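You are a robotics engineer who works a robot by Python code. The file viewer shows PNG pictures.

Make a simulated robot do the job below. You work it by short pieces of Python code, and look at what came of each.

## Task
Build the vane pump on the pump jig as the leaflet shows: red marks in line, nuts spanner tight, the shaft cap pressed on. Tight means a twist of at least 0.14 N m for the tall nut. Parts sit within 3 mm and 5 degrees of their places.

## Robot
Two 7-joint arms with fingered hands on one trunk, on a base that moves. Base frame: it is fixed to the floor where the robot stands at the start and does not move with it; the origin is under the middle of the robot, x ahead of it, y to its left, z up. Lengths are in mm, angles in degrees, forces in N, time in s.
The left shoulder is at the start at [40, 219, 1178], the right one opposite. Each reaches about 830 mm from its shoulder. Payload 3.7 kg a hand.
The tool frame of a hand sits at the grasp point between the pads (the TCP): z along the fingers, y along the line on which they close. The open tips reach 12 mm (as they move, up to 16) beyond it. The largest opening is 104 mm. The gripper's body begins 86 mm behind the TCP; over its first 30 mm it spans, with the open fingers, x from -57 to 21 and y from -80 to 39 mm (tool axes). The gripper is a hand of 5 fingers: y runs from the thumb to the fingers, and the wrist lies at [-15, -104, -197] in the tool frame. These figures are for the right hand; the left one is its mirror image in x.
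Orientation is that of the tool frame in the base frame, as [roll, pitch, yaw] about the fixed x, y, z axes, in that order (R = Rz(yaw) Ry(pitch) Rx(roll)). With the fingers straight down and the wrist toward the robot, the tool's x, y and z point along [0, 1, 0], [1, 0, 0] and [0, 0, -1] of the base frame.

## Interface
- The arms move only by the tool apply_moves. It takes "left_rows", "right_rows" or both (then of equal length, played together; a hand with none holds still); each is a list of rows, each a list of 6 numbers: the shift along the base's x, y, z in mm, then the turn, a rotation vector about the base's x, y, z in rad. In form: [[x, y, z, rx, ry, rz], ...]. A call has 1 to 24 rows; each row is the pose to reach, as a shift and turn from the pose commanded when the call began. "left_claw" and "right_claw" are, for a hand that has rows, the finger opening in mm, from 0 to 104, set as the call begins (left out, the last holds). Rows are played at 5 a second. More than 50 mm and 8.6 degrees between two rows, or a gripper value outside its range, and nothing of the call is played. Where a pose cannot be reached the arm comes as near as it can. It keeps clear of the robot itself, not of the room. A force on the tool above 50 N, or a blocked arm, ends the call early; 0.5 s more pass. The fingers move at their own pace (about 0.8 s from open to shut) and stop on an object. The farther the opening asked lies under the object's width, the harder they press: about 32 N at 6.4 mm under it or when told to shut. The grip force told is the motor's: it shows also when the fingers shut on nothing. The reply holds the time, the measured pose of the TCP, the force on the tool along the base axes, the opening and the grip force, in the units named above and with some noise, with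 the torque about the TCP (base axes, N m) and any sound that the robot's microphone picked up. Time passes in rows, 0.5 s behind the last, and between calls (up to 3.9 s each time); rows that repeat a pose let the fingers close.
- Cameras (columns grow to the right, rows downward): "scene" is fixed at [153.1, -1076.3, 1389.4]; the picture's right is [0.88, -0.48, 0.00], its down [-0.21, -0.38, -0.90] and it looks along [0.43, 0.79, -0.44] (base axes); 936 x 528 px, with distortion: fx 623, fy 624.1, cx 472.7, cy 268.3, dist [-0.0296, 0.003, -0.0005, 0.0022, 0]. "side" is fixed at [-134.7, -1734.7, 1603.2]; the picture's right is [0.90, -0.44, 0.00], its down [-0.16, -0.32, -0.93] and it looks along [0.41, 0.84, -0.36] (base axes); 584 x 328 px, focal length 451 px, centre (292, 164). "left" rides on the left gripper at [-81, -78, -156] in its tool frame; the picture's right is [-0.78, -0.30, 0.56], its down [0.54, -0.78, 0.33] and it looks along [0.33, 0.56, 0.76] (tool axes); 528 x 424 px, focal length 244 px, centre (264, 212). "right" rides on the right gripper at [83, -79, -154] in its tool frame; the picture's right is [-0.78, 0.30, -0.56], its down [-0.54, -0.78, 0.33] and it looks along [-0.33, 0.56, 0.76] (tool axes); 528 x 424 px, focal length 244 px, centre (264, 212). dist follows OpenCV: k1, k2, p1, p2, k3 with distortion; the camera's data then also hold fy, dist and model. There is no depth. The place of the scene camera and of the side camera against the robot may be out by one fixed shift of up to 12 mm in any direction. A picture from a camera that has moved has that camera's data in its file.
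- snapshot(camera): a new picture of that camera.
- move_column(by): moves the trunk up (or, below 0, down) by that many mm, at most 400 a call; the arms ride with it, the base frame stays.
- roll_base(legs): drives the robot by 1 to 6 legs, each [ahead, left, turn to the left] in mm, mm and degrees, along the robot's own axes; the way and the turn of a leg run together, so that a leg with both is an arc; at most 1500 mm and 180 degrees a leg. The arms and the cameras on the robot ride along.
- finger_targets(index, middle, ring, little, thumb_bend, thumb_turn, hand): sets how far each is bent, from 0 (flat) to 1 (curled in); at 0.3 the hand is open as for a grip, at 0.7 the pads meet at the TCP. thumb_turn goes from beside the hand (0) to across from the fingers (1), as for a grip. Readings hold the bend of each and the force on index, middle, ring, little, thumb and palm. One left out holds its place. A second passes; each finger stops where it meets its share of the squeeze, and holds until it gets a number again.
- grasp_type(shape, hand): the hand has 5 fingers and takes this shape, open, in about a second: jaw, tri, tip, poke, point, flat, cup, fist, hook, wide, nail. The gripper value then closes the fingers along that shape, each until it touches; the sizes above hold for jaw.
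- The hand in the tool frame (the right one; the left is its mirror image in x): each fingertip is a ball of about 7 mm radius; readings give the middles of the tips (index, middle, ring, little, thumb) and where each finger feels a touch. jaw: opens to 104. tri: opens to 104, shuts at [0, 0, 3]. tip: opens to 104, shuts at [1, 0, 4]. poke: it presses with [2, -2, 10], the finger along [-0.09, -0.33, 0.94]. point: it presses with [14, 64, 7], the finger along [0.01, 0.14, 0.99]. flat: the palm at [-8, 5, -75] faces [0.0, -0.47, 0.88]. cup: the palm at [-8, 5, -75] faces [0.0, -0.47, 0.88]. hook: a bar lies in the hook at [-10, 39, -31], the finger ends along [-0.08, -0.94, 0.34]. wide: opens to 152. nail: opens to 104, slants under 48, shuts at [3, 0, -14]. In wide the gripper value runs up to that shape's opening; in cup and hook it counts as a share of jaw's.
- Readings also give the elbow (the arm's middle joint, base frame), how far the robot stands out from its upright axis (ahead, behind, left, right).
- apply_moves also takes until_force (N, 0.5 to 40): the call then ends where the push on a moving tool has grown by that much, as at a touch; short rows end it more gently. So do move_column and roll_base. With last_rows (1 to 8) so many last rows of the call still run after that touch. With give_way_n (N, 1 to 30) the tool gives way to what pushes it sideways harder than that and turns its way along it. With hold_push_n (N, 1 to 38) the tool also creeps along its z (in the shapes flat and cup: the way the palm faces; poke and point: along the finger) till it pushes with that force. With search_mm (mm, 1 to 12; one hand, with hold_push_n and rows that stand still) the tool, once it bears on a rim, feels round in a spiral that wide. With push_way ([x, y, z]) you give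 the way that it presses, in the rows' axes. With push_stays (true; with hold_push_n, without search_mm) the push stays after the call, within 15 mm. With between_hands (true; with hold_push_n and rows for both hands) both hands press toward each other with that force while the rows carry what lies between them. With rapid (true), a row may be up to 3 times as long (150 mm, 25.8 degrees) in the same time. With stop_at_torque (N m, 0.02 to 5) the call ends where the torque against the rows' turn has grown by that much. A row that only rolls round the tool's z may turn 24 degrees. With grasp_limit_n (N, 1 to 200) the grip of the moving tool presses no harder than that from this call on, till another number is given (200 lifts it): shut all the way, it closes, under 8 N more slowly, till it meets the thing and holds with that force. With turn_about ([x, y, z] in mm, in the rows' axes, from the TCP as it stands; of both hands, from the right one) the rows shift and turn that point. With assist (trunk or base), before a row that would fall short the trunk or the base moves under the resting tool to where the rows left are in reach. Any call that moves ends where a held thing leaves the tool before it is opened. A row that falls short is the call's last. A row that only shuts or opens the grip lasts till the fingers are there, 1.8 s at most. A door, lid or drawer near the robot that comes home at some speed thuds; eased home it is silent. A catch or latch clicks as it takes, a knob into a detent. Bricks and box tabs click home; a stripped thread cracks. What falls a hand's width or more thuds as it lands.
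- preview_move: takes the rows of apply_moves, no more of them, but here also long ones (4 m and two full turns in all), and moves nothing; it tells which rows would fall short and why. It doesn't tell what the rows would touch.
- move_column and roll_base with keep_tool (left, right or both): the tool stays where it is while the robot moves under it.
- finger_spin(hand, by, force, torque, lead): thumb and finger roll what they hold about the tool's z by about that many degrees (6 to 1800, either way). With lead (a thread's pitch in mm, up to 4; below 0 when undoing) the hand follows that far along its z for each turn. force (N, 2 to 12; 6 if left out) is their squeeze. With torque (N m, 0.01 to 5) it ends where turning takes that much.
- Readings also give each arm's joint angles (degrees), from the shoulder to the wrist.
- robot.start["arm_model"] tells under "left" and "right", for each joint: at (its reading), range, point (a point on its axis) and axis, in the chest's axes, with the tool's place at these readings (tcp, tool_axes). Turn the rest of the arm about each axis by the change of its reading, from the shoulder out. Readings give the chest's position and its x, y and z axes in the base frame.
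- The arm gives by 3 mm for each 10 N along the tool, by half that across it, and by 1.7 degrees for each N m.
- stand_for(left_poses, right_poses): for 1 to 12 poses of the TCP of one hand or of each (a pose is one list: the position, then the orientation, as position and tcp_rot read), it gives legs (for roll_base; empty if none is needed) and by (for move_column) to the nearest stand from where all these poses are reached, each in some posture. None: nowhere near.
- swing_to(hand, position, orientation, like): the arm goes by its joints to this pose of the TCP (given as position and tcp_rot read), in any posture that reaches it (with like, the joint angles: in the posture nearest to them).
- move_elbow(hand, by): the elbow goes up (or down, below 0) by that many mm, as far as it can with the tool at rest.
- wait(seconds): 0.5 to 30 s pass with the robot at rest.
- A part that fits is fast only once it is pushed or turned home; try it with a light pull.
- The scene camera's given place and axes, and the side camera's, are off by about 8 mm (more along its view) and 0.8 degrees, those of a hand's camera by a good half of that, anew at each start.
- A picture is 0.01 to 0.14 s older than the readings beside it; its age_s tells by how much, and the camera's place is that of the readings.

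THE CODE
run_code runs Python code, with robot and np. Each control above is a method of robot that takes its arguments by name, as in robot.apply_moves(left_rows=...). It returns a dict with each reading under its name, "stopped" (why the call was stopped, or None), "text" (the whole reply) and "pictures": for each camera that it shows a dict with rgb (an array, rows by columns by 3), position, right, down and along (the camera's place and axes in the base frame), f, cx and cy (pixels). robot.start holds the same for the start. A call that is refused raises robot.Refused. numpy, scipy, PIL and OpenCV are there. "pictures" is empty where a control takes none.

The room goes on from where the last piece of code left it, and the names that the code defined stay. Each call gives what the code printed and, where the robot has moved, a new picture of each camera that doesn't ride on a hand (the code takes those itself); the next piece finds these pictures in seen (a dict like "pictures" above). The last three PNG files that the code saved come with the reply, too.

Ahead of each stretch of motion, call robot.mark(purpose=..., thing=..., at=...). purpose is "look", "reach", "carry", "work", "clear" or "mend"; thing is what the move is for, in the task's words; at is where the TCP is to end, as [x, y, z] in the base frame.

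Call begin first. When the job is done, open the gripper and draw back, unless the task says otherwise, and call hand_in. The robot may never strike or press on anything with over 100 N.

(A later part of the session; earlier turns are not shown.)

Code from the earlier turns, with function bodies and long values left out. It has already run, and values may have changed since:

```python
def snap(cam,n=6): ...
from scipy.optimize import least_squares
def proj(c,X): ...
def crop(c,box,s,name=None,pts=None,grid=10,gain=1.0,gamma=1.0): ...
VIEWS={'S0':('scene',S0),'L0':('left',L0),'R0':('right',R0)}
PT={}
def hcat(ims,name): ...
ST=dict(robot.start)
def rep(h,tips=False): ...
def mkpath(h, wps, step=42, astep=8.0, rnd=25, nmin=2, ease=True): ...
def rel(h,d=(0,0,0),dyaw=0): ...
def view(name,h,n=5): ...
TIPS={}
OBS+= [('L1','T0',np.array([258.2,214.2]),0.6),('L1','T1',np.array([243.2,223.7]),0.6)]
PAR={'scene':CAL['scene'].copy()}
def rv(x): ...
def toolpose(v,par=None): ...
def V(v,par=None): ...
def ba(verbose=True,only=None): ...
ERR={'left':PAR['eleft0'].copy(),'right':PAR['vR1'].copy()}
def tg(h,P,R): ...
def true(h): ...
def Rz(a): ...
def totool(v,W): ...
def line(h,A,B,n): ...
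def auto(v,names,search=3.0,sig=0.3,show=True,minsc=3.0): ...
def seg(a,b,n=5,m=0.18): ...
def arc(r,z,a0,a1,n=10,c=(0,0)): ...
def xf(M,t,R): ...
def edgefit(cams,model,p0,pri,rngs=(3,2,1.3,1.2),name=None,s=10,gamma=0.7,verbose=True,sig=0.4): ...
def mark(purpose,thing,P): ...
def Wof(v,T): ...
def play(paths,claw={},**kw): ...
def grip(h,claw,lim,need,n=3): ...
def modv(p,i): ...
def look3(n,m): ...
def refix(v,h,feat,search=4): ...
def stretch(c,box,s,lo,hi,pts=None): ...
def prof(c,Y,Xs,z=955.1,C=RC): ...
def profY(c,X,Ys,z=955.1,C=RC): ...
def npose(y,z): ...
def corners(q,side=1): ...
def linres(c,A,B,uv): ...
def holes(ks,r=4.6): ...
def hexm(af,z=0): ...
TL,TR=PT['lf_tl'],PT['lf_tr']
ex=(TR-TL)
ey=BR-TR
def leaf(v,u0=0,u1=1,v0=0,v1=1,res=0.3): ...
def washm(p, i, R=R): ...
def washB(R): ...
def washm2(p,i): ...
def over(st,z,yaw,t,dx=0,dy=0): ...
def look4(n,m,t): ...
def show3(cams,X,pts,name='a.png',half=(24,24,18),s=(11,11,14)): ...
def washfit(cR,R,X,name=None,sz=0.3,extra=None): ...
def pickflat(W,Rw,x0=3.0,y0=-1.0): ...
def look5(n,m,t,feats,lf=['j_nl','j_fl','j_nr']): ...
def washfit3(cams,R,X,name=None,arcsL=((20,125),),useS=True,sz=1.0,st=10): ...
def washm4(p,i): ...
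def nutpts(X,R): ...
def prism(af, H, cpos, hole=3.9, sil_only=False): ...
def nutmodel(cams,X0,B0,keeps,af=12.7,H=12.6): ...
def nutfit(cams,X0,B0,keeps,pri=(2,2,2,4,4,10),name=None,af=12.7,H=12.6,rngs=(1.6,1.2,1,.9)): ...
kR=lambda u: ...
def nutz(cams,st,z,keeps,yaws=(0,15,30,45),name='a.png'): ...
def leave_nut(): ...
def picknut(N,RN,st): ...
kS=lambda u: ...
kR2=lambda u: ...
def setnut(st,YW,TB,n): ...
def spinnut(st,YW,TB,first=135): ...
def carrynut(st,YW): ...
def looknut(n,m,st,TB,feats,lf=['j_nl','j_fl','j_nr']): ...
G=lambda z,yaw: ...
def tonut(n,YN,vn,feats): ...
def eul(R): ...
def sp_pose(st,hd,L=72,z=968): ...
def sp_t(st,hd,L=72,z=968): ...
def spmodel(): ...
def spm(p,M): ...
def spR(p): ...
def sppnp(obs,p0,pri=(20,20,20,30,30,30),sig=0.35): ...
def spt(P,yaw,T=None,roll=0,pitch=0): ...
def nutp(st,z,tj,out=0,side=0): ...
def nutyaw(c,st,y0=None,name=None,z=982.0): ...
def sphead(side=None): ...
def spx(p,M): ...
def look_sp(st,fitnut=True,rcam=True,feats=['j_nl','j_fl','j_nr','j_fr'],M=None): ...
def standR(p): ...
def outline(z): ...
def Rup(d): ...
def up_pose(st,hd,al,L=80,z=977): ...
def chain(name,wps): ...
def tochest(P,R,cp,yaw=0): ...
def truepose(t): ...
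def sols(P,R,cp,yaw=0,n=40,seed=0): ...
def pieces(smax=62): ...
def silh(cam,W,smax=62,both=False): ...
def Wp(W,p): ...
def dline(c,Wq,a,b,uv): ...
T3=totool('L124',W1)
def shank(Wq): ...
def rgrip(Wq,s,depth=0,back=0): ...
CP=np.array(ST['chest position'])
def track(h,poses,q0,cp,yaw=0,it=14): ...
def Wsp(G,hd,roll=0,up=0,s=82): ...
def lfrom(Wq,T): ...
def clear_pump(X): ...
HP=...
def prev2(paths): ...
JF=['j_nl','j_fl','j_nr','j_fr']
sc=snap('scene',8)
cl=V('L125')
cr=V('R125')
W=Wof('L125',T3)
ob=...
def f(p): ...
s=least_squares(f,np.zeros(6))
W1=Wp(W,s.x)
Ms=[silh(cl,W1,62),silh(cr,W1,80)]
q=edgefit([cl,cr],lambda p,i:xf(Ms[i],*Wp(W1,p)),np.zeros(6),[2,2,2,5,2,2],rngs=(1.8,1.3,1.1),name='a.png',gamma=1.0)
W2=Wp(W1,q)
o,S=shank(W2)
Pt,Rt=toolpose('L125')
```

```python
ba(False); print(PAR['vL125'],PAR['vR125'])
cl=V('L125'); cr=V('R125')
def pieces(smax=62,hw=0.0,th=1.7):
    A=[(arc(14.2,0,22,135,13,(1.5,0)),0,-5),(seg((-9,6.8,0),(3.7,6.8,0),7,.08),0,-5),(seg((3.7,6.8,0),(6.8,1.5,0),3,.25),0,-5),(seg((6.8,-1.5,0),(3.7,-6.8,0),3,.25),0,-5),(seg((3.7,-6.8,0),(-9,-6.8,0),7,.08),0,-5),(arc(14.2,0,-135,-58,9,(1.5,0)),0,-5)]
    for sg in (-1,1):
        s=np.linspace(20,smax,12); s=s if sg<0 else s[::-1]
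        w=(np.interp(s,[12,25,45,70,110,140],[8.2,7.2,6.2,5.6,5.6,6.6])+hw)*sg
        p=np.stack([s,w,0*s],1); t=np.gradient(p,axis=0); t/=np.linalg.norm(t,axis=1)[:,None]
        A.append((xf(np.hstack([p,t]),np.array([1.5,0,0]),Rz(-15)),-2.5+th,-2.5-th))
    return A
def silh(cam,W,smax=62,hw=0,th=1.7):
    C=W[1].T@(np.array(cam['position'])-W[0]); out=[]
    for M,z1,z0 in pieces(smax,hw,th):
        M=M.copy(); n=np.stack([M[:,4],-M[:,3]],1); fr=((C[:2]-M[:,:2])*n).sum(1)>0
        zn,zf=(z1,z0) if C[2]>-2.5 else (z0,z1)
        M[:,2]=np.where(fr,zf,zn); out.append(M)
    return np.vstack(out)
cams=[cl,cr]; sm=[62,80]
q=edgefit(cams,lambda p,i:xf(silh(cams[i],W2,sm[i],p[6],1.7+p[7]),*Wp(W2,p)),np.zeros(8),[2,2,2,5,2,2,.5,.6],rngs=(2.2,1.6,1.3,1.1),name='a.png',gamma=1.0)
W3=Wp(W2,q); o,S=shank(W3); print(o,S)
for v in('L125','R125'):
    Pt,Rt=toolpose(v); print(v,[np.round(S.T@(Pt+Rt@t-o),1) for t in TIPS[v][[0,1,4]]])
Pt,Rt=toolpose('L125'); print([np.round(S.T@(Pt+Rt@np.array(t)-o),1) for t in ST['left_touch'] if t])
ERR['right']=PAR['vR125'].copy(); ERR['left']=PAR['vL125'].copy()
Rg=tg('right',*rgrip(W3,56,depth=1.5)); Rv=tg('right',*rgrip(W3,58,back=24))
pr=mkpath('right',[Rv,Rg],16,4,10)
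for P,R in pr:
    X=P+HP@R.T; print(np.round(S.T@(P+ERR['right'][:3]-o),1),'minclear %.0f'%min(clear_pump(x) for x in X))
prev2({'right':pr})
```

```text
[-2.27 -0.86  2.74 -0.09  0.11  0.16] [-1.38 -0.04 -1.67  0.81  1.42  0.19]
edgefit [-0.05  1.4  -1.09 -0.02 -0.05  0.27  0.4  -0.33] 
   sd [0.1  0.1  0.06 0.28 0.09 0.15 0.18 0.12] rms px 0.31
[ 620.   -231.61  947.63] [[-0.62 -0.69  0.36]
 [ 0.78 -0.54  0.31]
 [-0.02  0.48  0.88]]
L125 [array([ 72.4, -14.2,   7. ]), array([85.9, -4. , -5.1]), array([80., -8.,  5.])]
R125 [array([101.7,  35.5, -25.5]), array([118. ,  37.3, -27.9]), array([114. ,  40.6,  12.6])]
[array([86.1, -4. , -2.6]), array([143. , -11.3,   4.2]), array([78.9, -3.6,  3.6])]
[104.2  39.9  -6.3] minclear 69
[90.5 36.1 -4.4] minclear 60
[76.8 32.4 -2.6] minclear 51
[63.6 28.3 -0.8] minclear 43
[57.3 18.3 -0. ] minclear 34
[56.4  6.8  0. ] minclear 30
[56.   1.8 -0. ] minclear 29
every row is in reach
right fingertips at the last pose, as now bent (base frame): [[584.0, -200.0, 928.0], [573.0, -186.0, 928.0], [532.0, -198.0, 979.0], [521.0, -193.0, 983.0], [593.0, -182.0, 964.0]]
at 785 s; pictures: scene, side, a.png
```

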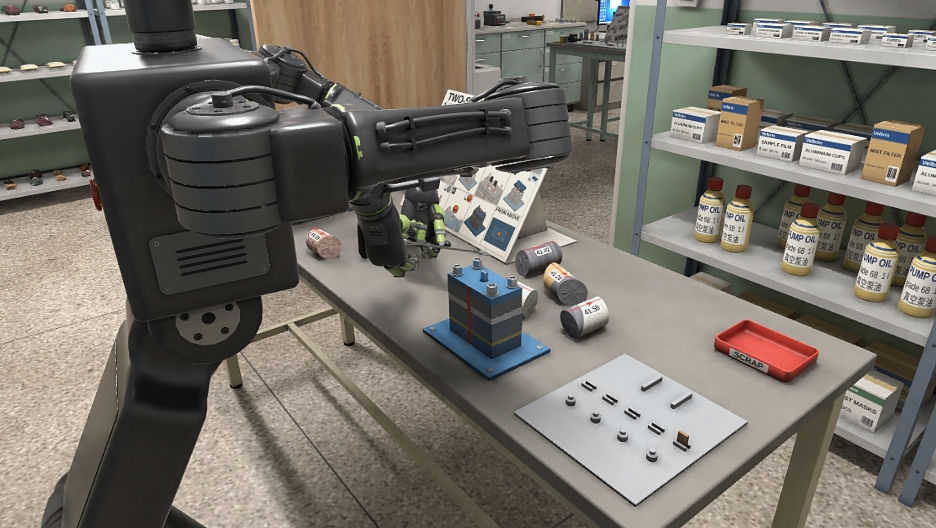

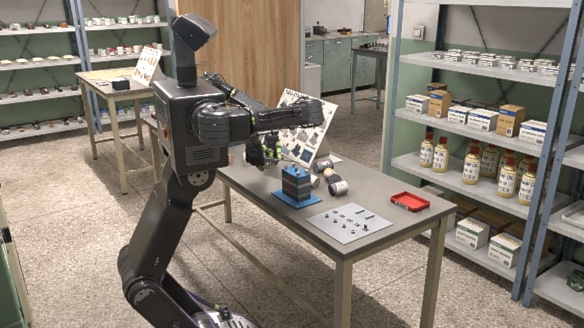

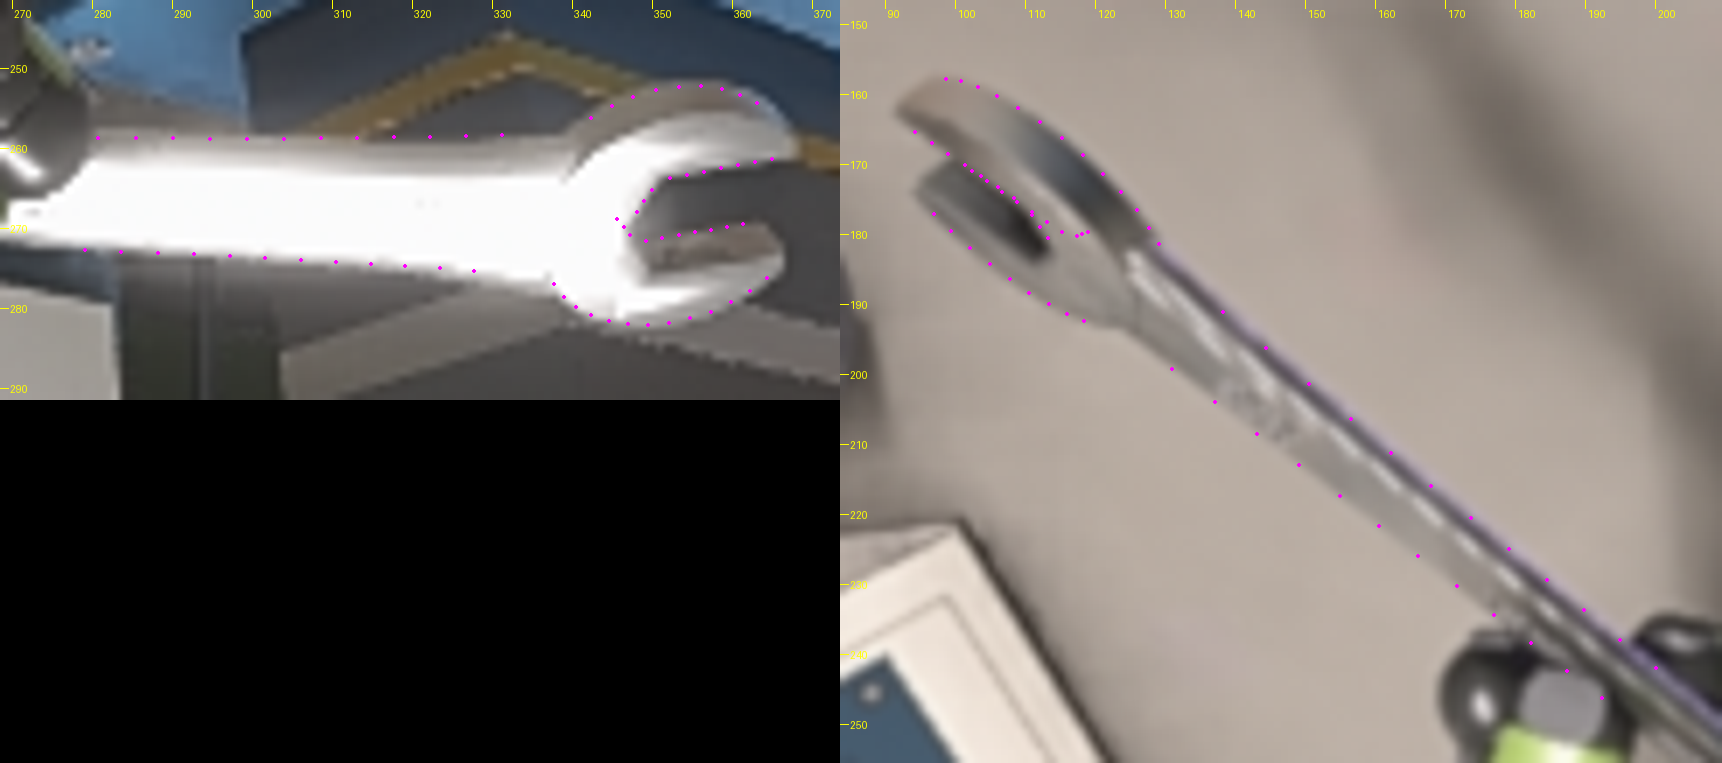

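```python
mark('mend','spanner',Rg)
play({'right':pr}); rep('right',True); rep('left',True); print(ST['left_touch'])
view('L126','left',8); view('R126','right',10)
PAR['vL126']=PAR['vL125'].copy(); auto('R126',['j_nl','j_fl'],4,minsc=5,show=False); ba(False); print(PAR['vR126'])
cl=V('L126'); cr=V('R126')
Pt,Rt=toolpose('R126'); tw=np.array([Pt+Rt@t for t in TIPS['R126'][[0,1,4]]])
hcat([crop(cl,(255,215,395,320),6.5,gamma=1.1,pts=proj(cl,np.vstack([xf(silh(cl,W3,62),*W3)[:,:3],tw]))),crop(cr,(165,185,320,305),6,gamma=0.8,pts=proj(cr,np.vstack([xf(silh(cr,W3,100),*W3)[:,:3],tw])))],'a.png')
```

```text
right t 787.3 P [ 583.8 -189.9  946.4] yaw -140.1 z [ 0.69  0.54 -0.48] F [0.0, 0.3, 0.4] T [0.02, 0.02, -0.02] w 25.5 ff [0.1, 0.0, 0.0, 0.0, 0.0, 0.0] q [85.2, 1.5, -104.7, 104.3, 57.2, -68.9, -107.0] stop None
  tips [[8.4, 19.6, 4.1], [-8.2, 20.0, 4.2], [-25.3, -7.6, -55.3], [-36.7, -7.8, -62.7], [-0.5, -21.1, 2.8]] bend [0.6, 0.6, 0.95, 0.96, 0.6, 1.0]
left t 787.3 P [ 580.  -162.4  943.6] yaw 148.4 z [-0.15 -0.98 -0.1 ] F [-0.4, 0.4, -1.2] T [0.02, -0.03, -0.01] w 0.0 ff [0.1, 10.4, 0.2, 0.7, 11.9, 0.0] q [86.2, 57.2, -115.9, 91.1, 143.1, -60.0, 94.2] stop None
  tips [[-7.3, -2.7, 1.6], [7.6, 5.4, 4.0], [26.3, -4.1, -66.7], [36.6, -6.2, -71.4], [2.6, -1.4, 1.0]] bend [0.72, 0.7, 1.0, 1.0, 0.71, 1.0]
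[None, [8.3, 4.2, 2.5], None, [43.4, 17.0, -42.5], [3.7, -1.0, 3.0]]
[-1.76 -1.21 -1.98  0.93  1.42  0.07]
at 787 s; pictures: scene, side, a.png
```

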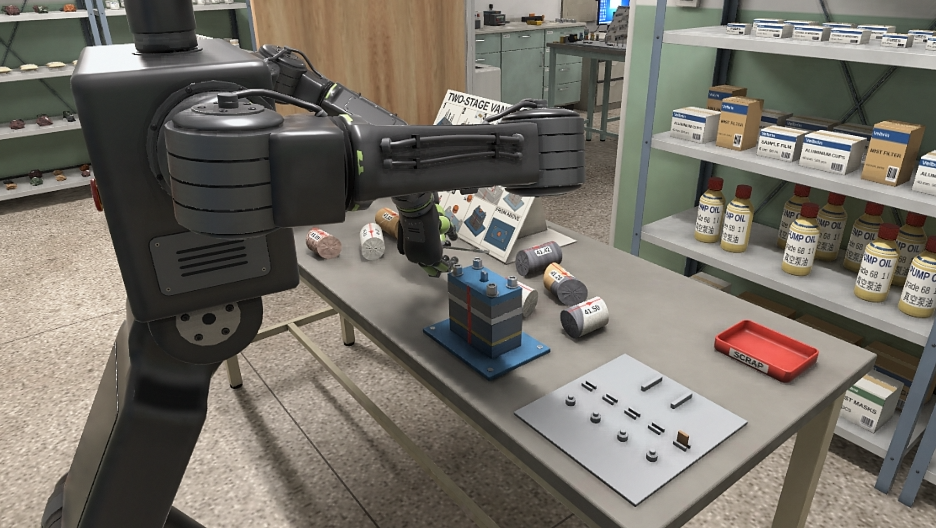

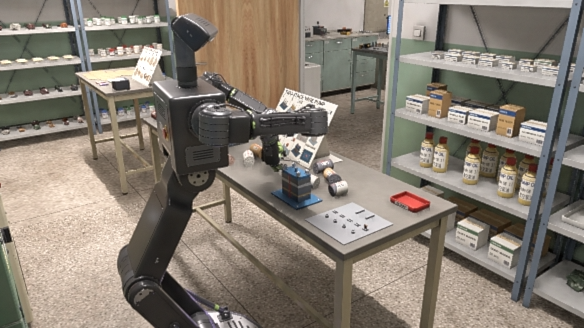

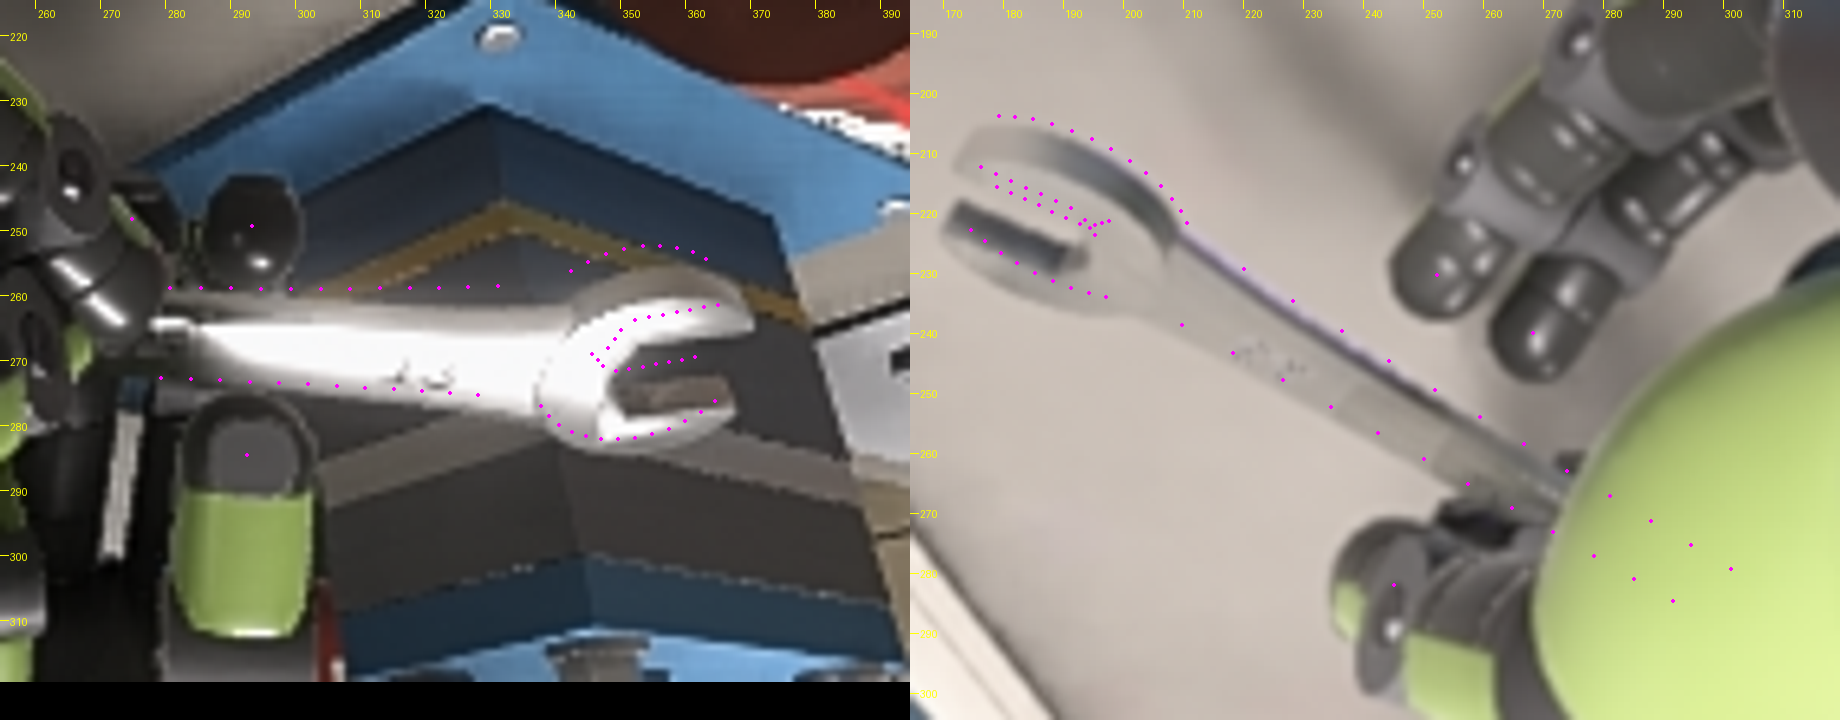

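```python
ob=[(cl,(-10,6.8,0),(367.3,277.7)),(cl,(-10,-6.8,0),(370.3,264.3)),(cr,(-10,-6.8,0),(170,222)),(cr,(-10,6.8,0),(171.7,211.5))]
def f(p):
    Wq=Wp(W3,p); r=[proj(c,Wq[0]+Wq[1]@np.array(pt))[0]-uv for c,pt,uv in ob]
    r.append([dline(cl,Wq,(0,0,-2.5),(80,0,-2.5),(283,265.8))*2,dline(cr,Wq,(0,0,-2.5),(80,0,-2.5),(255,258.5))*2])
    return np.concatenate(r+[p[3:4]/5])
s=least_squares(f,np.zeros(6)); print(s.x,s.fun); W4=Wp(W3,s.x)
cams=[cl,cr]; sm=[60,66]
q=edgefit(cams,lambda p,i:xf(silh(cams[i],W4,sm[i],0.2,1.4),*Wp(W4,p)),np.zeros(6),[2,2,2,5,2,2],rngs=(2.0,1.6,1.3,1.1),name='a.png',gamma=1.0)
W4=Wp(W4,q); o,S=shank(W4); print(o,S)
for v in('L126','R126'):
    Pt,Rt=toolpose(v); print(v,[np.round(S.T@(Pt+Rt@t-o),1) for t in TIPS[v][[0,1,4]]])
Pt,Rt=toolpose('L126'); print([np.round(S.T@(Pt+Rt@np.array(t)-o),1) for t in ST['left_touch'] if t])
Pt,Rt=toolpose('R126'); print(S.T@Rt, S.T@(Pt-o))
```

```text
[ 0.17 -1.02  2.72 -2.44  1.65 -1.84] [ 0.44 -0.78 -0.7   0.85  0.1  -0.66 -0.3   0.58 -0.05 -0.04 -0.49]
edgefit [ 0.14  0.97  0.44 -3.04 -0.16  1.19] 
   sd [0.09 0.09 0.06 0.27 0.1  0.16] rms px 0.29
[ 620.51 -231.59  950.61] [[-0.63 -0.73  0.28]
 [ 0.78 -0.56  0.28]
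 [-0.05  0.39  0.92]]
L126 [array([ 72.8, -14.9,   4.7]), array([83.7, -5. , -4. ]), array([80.4, -8.5,  3.6])]
R126 [array([ 48.,   0., -22.]), array([ 64.6,   0.1, -21.9]), array([55.7, -2.4, 18.9])]
[array([84.9, -5.1, -2.3]), array([142.7, -11.3,   3.7]), array([79.9, -6.6,  2.4])]
[[-1.    0.03  0.01]
 [-0.01  0.09 -1.  ]
 [-0.03 -1.   -0.09]] [55.75  2.33 -1.88]
at 787 s; pictures: a.png
```

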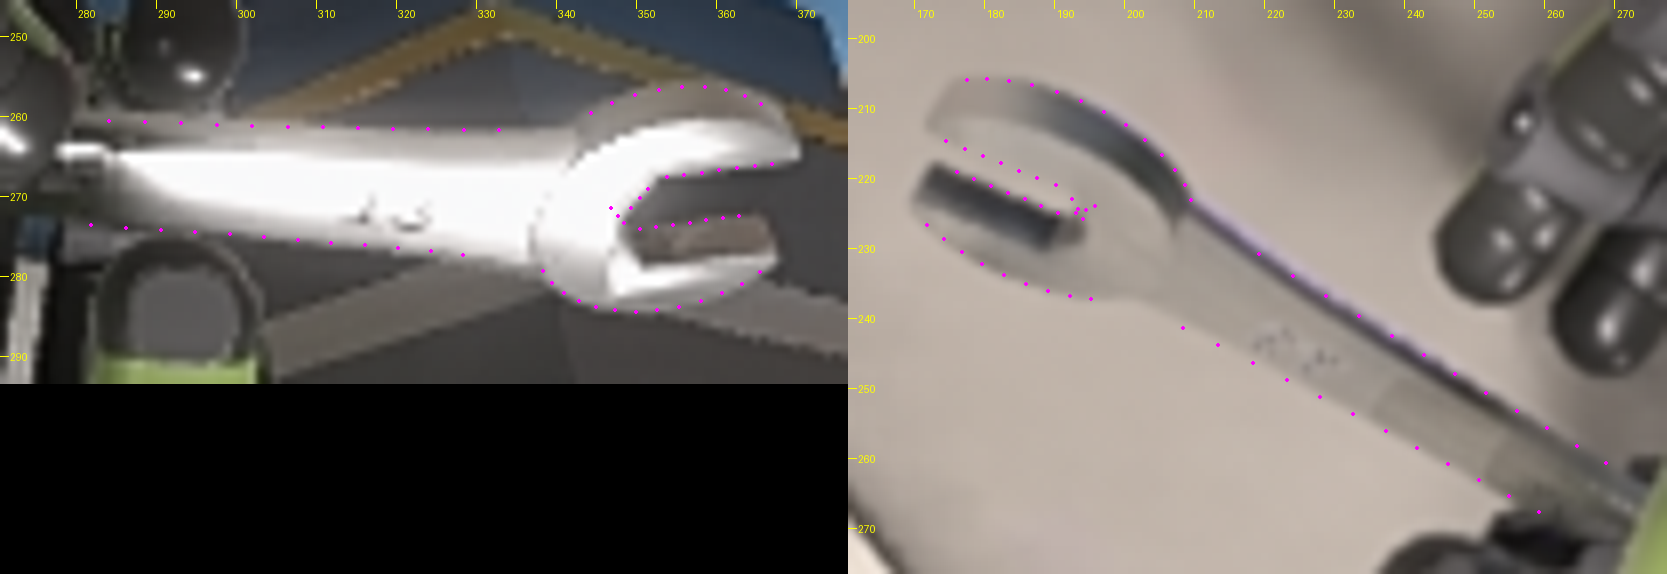

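```python
ERR['right']=PAR['vR126'].copy()
tgt=rel('right',S@np.array([0,-0.8,1.6]))
play({'right':[tgt]*4},{'right':1},grasp_limit_n=16); rep('right',True); print(ST['right_touch']); rep('left',True); print(ST['left_touch'])
view('L127','left',6); view('R127','right',6)
PAR['vL127']=PAR['vL125'].copy(); PAR['vR127']=PAR['vR126'].copy()
cl=V('L127'); cr=V('R127')
hcat([crop(cl,(255,215,395,320),6.5,gamma=1.1,pts=proj(cl,xf(silh(cl,W4,62),*W4)[:,:3])),crop(cr,(165,185,320,305),6,gamma=0.8,pts=proj(cr,xf(silh(cr,W4,100),*W4)[:,:3]))],'a.png')
```

```text
right t 788.6 P [ 584.9 -189.6  948.1] yaw -140.1 z [ 0.69  0.54 -0.48] F [0.2, 0.2, -0.2] T [-0.01, 0.03, -0.03] w 0.0 ff [1.4, 0.8, 0.0, 0.0, 1.5, 0.1] q [85.3, 1.4, -104.6, 104.1, 57.4, -68.8, -107.2] stop None
  tips [[8.6, 5.8, 4.7], [-8.2, 7.8, 4.1], [-25.3, -7.6, -55.3], [-36.7, -7.8, -62.7], [0.2, -9.2, 4.3]] bend [0.68, 0.69, 0.95, 0.96, 0.7, 1.0]
[[9.2, 1.0, 4.0], [-8.5, 1.4, 4.3], None, None, [0.4, -3.2, 3.7]]
left t 788.6 P [ 580.3 -162.   944. ] yaw 148.9 z [-0.15 -0.98 -0.1 ] F [-0.4, 0.3, -0.5] T [0.0, 0.0, -0.01] w 0.0 ff [0.0, 10.7, 0.1, 0.4, 14.4, 0.0] q [86.2, 57.3, -115.9, 91.1, 143.2, -60.1, 94.2] stop None
  tips [[-7.3, -2.7, 1.6], [7.6, 5.4, 4.0], [26.3, -4.1, -66.7], [36.6, -6.2, -71.4], [2.6, -1.4, 1.0]] bend [0.72, 0.7, 1.0, 1.0, 0.72, 1.0]
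[None, [8.1, 4.4, 2.1], None, [44.4, 17.1, -42.9], [2.5, -0.8, 3.3]]
at 789 s; pictures: scene, side, a.png
```

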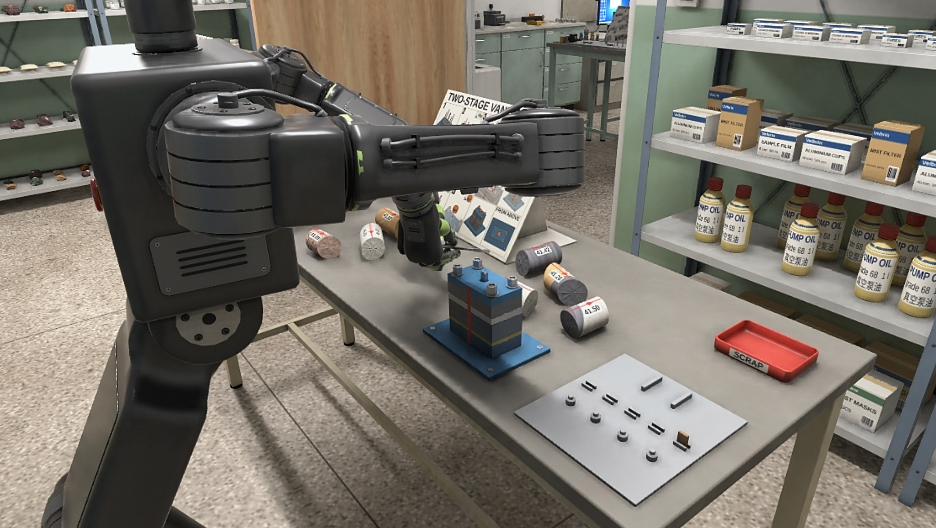

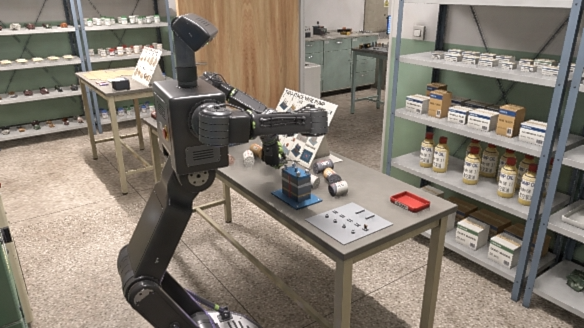

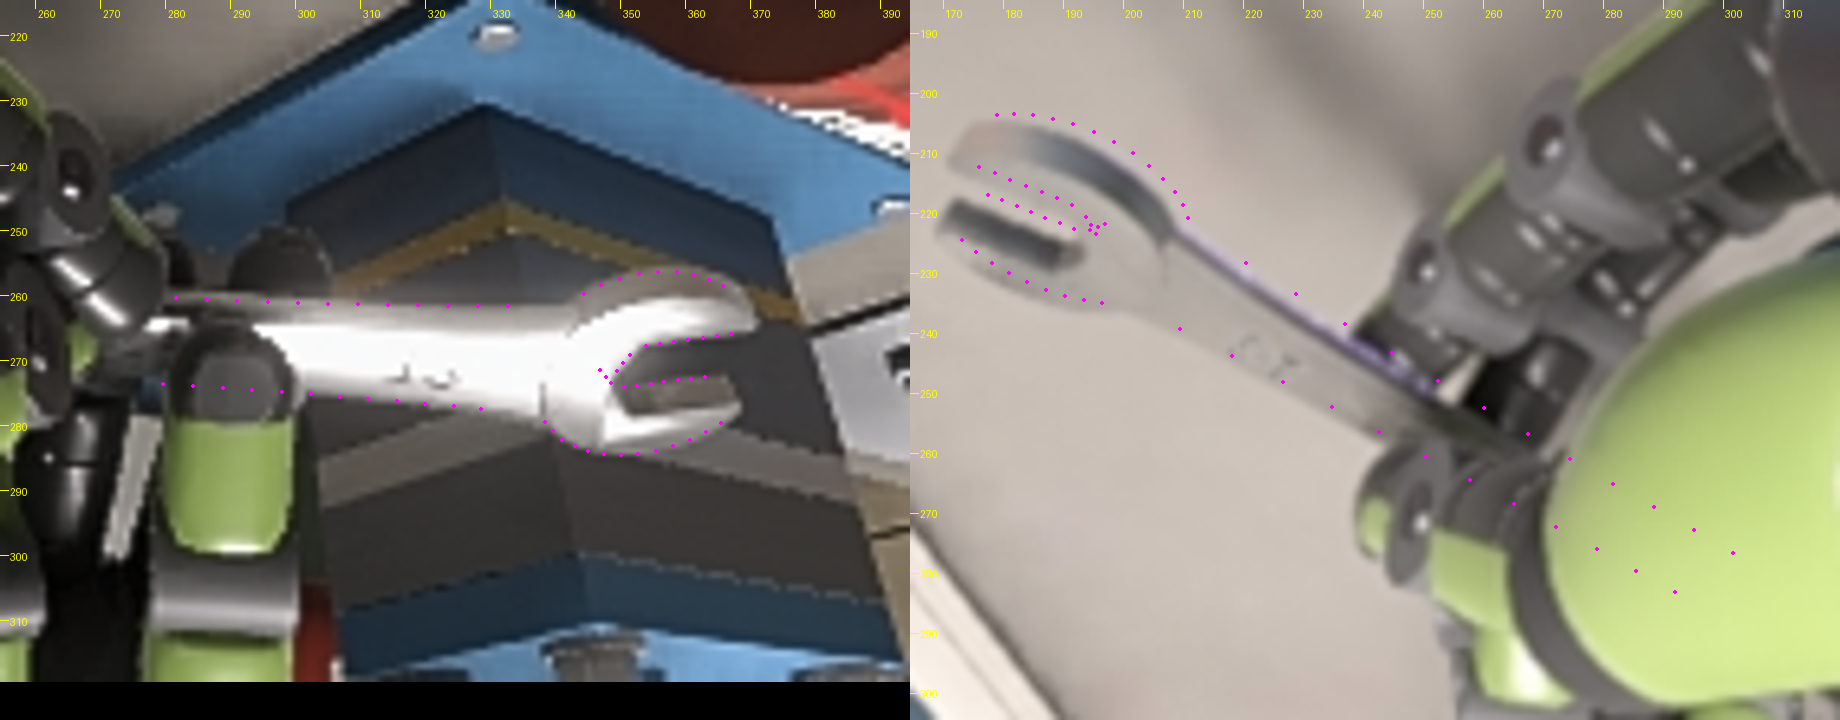

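```python
print(grip('right',0,13,8)); print(ST['right_touch']); rep('left',True); print(ST['left_touch'])
```

```text
right t 789.3 P [ 585.2 -189.5  947.9] yaw -140.1 z [ 0.69  0.54 -0.48] F [-0.9, -0.2, -0.3] T [-0.01, 0.03, -0.01] w 0.0 ff [7.3, 6.8, 0.0, 0.1, 12.3, 0.1] q [85.3, 1.4, -104.6, 104.0, 57.4, -68.8, -107.2] stop None
  tips [[9.3, 5.1, 4.5], [-8.1, 5.9, 3.9], [-25.3, -6.8, -60.6], [-34.2, -6.8, -66.7], [0.1, -7.4, 3.1]] bend [0.69, 0.7, 0.99, 1.0, 0.69, 1.0]
True
[[9.2, 0.9, 3.3], [-8.7, 2.0, 3.3], None, None, [0.6, -2.8, 3.4]]
left t 789.3 P [ 580.  -162.4  944. ] yaw 148.9 z [-0.15 -0.98 -0.1 ] F [0.1, -0.1, 1.2] T [-0.06, -0.01, 0.0] w 0.0 ff [0.0, 10.1, 0.1, 0.1, 15.7, 0.0] q [86.2, 57.3, -115.9, 91.1, 143.2, -60.0, 94.2] stop None
  tips [[-7.3, -2.7, 1.6], [7.6, 5.4, 4.0], [26.3, -4.1, -66.7], [36.6, -6.2, -71.4], [2.6, -1.4, 1.0]] bend [0.72, 0.7, 1.0, 1.0, 0.72, 1.0]
[None, [8.4, 4.0, 2.8], None, None, [2.9, -0.9, 3.3]]
at 789 s; pictures: scene, side
```

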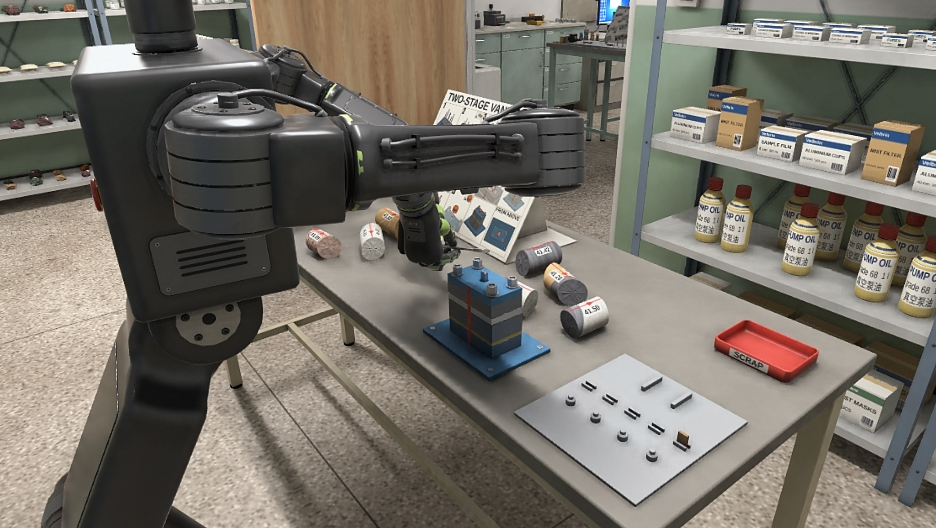

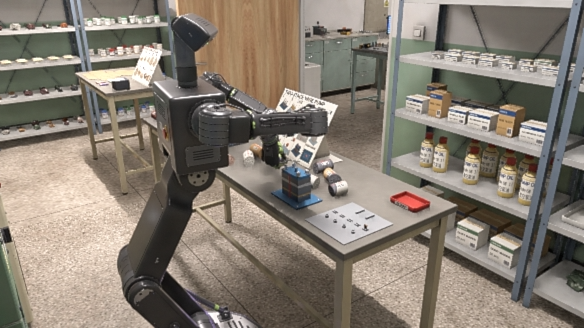

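```python
view('L128','left',6); view('R128','right',8)
PAR['vL128']=PAR['vL125'].copy(); PAR['vR128']=PAR['vR126'].copy(); auto('R128',['j_nl','j_fl'],3,minsc=5,show=False); ba(False)
cl=V('L128'); cr=V('R128'); cams=[cl,cr]; sm=[45,45]
q=edgefit(cams,lambda p,i:xf(silh(cams[i],W4,sm[i],0.2,1.4),*Wp(W4,p)),np.zeros(6),[2,2,2,5,2,2],rngs=(2.4,1.8,1.3,1.1),name='a.png',gamma=1.0)
W5=Wp(W4,q); o,S=shank(W5); TR=totool('R128',W5); print(TR)
Pt,Rt=toolpose('R128'); print([np.round(S.T@(Pt+Rt@t-o),1) for t in TIPS['R128'][[0,1,4]]])
def Wn(st,z,tj,out=0,side=0,up=0):
    R=Rz(tj)@rv([0,-up,0]); return (np.array([*PT[st][:2],z])+R@np.array([out,side,0.]),R)
def rfrom(Wq,T=None):
    T=TR if T is None else T; R=Wq[1]@T[1].T; return Wq[0]-R@T[0],R
qR=np.array(ST['right_joint angles'])
for bx in (0,-60,-120):
    print('base',bx); q=qR; cur=true('right')
    for st,tj,up in[('st_fl',136.6,0),('st_nl',176.8,0),('st_nr',215.8,0),('st_fr',232.2,28),('st_fr',292.2,0)]:
        for d in(0,30):
            X=rfrom(Wn(st,979,tj-d,0,0,up)); q,e,m=track('right',line('right',cur,X,5),q,CP+[bx,0,0]); cur=X
            print('  ',st,tj-d,up,np.round(q),'e%.1f m%.0f'%(e,m),'wrist',np.round(X[0]+X[1]@[-15,-104,-197]))
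print(list(VIEWS.keys())[:14])
```

```text
edgefit [ 0.74  0.35  0.88 -1.07  0.8   0.59] 
   sd [0.09 0.09 0.06 0.27 0.14 0.19] rms px 0.33
(array([57.32, -5.92,  1.35]), array([[-0.96,  0.26, -0.05],
       [ 0.07,  0.1 , -0.99],
       [-0.26, -0.96, -0.11]]))
[array([47. , -2.5, -6.6]), array([64.4, -1.8, -6.5]), array([55.6, -2.5,  6.4])]
base 0
   st_fl 136.6 0 [  72.   16. -108.  133.   15.  -84.  -85.] e0.0 m11 wrist [ 373. -356. 1102.]
   st_fl 106.6 0 [  66.   -1. -101.  115.   20. -108.  -70.] e0.0 m7 wrist [ 379. -254. 1102.]
   st_nl 176.8 0 [  85.   43. -121.  140.   21.  -35. -123.] e0.0 m3 wrist [ 407. -478. 1102.]
   st_nl 146.8 0 [  59.   26. -102.  141.    8.  -82. -104.] e0.0 m1 wrist [ 345. -396. 1102.]
   st_nr 215.8 0 [ 110.   50. -145.  114.  -26.   39. -102.] e86.9 m0 wrist [ 545. -601. 1102.]
   st_nr 185.8 0 [  82.   67. -115.  135.  -98.   25.  -20.] e0.0 m9 wrist [ 446. -576. 1102.]
   st_fr 232.2 28 [ 83.  38. -98.  84. -50.  95. -70.] e0.0 m18 wrist [ 682. -530. 1140.]
   st_fr 202.2 28 [ 78.  52. -93. 105. -52.  71. -43.] e0.0 m24 wrist [ 601. -563. 1140.]
   st_fr 292.2 0 [  82.    8. -107.   40.  -63.  115. -153.] e3.1 m0 wrist [ 772. -441. 1102.]
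   st_fr 262.2 0 [  81.   30. -102.   67.  -52.   99. -121.] e0.0 m2 wrist [ 725. -531. 1102.]
base -60
   st_fl 136.6 0 [  73.   21. -103.  124.   19.  -73.  -93.] e0.0 m20 wrist [ 373. -356. 1102.]
   st_fl 106.6 0 [ 67.   3. -97. 108.  20. -99. -78.] e0.0 m16 wrist [ 379. -254. 1102.]
   st_nl 176.8 0 [  89.   42. -120.  130.   37.  -25. -135.] e0.0 m12 wrist [ 407. -478. 1102.]
   st_nl 146.8 0 [  65.   29. -100.  133.   16.  -70. -106.] e0.0 m10 wrist [ 345. -396. 1102.]
   st_nr 215.8 0 [ 104.   46. -137.  101.  -24.   48. -102.] e52.4 m0 wrist [ 545. -601. 1102.]
   st_nr 185.8 0 [  86.   61. -115.  123.  -78.   25.  -36.] e0.0 m19 wrist [ 446. -576. 1102.]
   st_fr 232.2 28 [  84.   28. -100.   64.  -49.  102.  -79.] e0.0 m13 wrist [ 682. -530. 1140.]
   st_fr 202.2 28 [ 81.  45. -95.  90. -48.  76. -50.] e0.0 m18 wrist [ 601. -563. 1140.]
   st_fr 292.2 0 [  80.   -8. -112.    4.  -65.  115. -172.] e34.6 m0 wrist [ 772. -441. 1102.]
   st_fr 262.2 0 [  59.  -23. -113.    2.  -77.  115. -172.] e241.3 m0 wrist [ 725. -531. 1102.]
base -120
   st_fl 136.6 0 [  74.   22. -100.  114.   24.  -64. -101.] e0.0 m28 wrist [ 373. -356. 1102.]
   st_fl 106.6 0 [ 68.   4. -94.  98.  21. -90. -84.] e0.0 m25 wrist [ 379. -254. 1102.]
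   st_nl 176.8 0 [  97.   37. -126.  118.   53.  -14. -146.] e0.0 m21 wrist [ 407. -478. 1102.]
   st_nl 146.8 0 [  71.   30. -100.  124.   23.  -59. -109.] e0.0 m20 wrist [ 345. -396. 1102.]
   st_nr 215.8 0 [  99.   40. -132.   85.  -21.   57. -105.] e45.9 m0 wrist [ 545. -601. 1102.]
   st_nr 185.8 0 [  86.   55. -111.  111.  -63.   29.  -49.] e0.0 m24 wrist [ 446. -576. 1102.]
   st_fr 232.2 28 [  84.   13. -101.   31.  -50.  114.  -93.] e0.0 m1 wrist [ 682. -530. 1140.]
   st_fr 202.2 28 [ 82.  36. -96.  71. -45.  83. -57.] e0.0 m8 wrist [ 601. -563. 1140.]
   st_fr 292.2 0 [  84.    1. -103.   19.  -63.  112. -156.] e81.0 m2 wrist [ 772. -441. 1102.]
   st_fr 262.2 0 [  80.    8.  -97.   19.  -59.  111. -141.] e69.1 m3 wrist [ 725. -531. 1102.]
['S0', 'L0', 'R0', 'L1', 'L3', 'R1', 'R2', 'R3', 'R4', 'R5', 'R6', 'R7', 'L5', 'L4']
at 789 s; pictures: a.png
```

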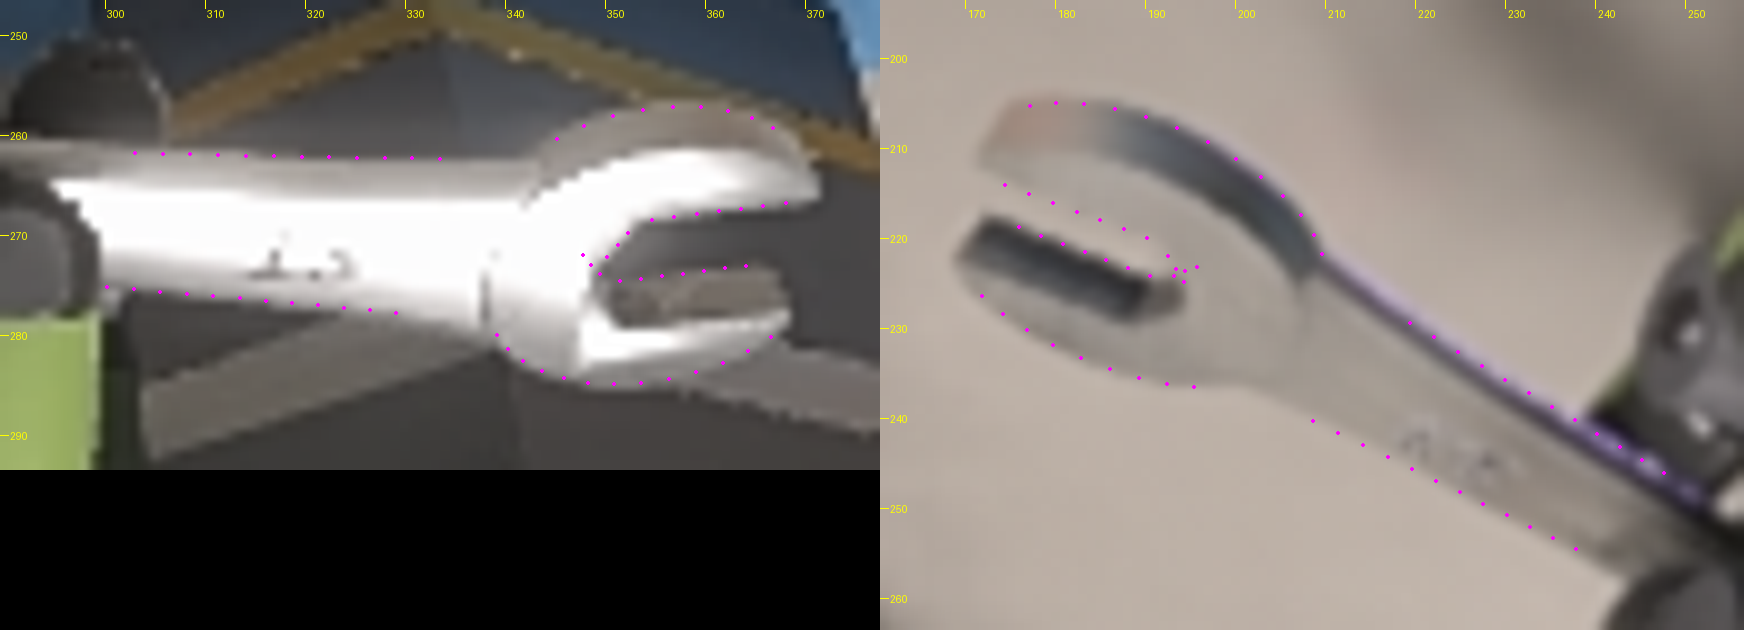

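```python
best=[]
ctr=TL+0.6*ex+0.75*ey
for v in VIEWS:
    if VIEWS[v][0]=='scene': continue
    try: c=V(v)
    except Exception as e: continue
    C4=np.array([TL+a*ex+b*ey for a,b in((0.02,.45),(.98,.45),(0.02,.98),(.98,.98))])
    if ((C4-c['position'])@c['along']<0).any(): continue
    u=proj(c,C4)
    ins=((u[:,0]>0)&(u[:,0]<528)&(u[:,1]>0)&(u[:,1]<424)).sum()
    best.append((ins,-np.linalg.norm(ctr-c['position']),v))
best.sort(reverse=True); print(best[:8])
ims=[leaf(b[2],0,1,0,1,0.45) for b in best[:2]]; hcat(ims,'b.png')
```

```text
[(np.int64(4), np.float64(-364.728831767545), 'L45'), (np.int64(4), np.float64(-366.97618045425793), 'L44'), (np.int64(4), np.float64(-412.0596168258842), 'L68'), (np.int64(4), np.float64(-414.7567924518332), 'L99'), (np.int64(4), np.float64(-414.9467463568955), 'L100'), (np.int64(4), np.float64(-535.0719947482024), 'R65'), (np.int64(4), np.float64(-541.1965408745396), 'R64'), (np.int64(4), np.float64(-545.4787523669578), 'R86')]
at 789 s; pictures: b.png
```

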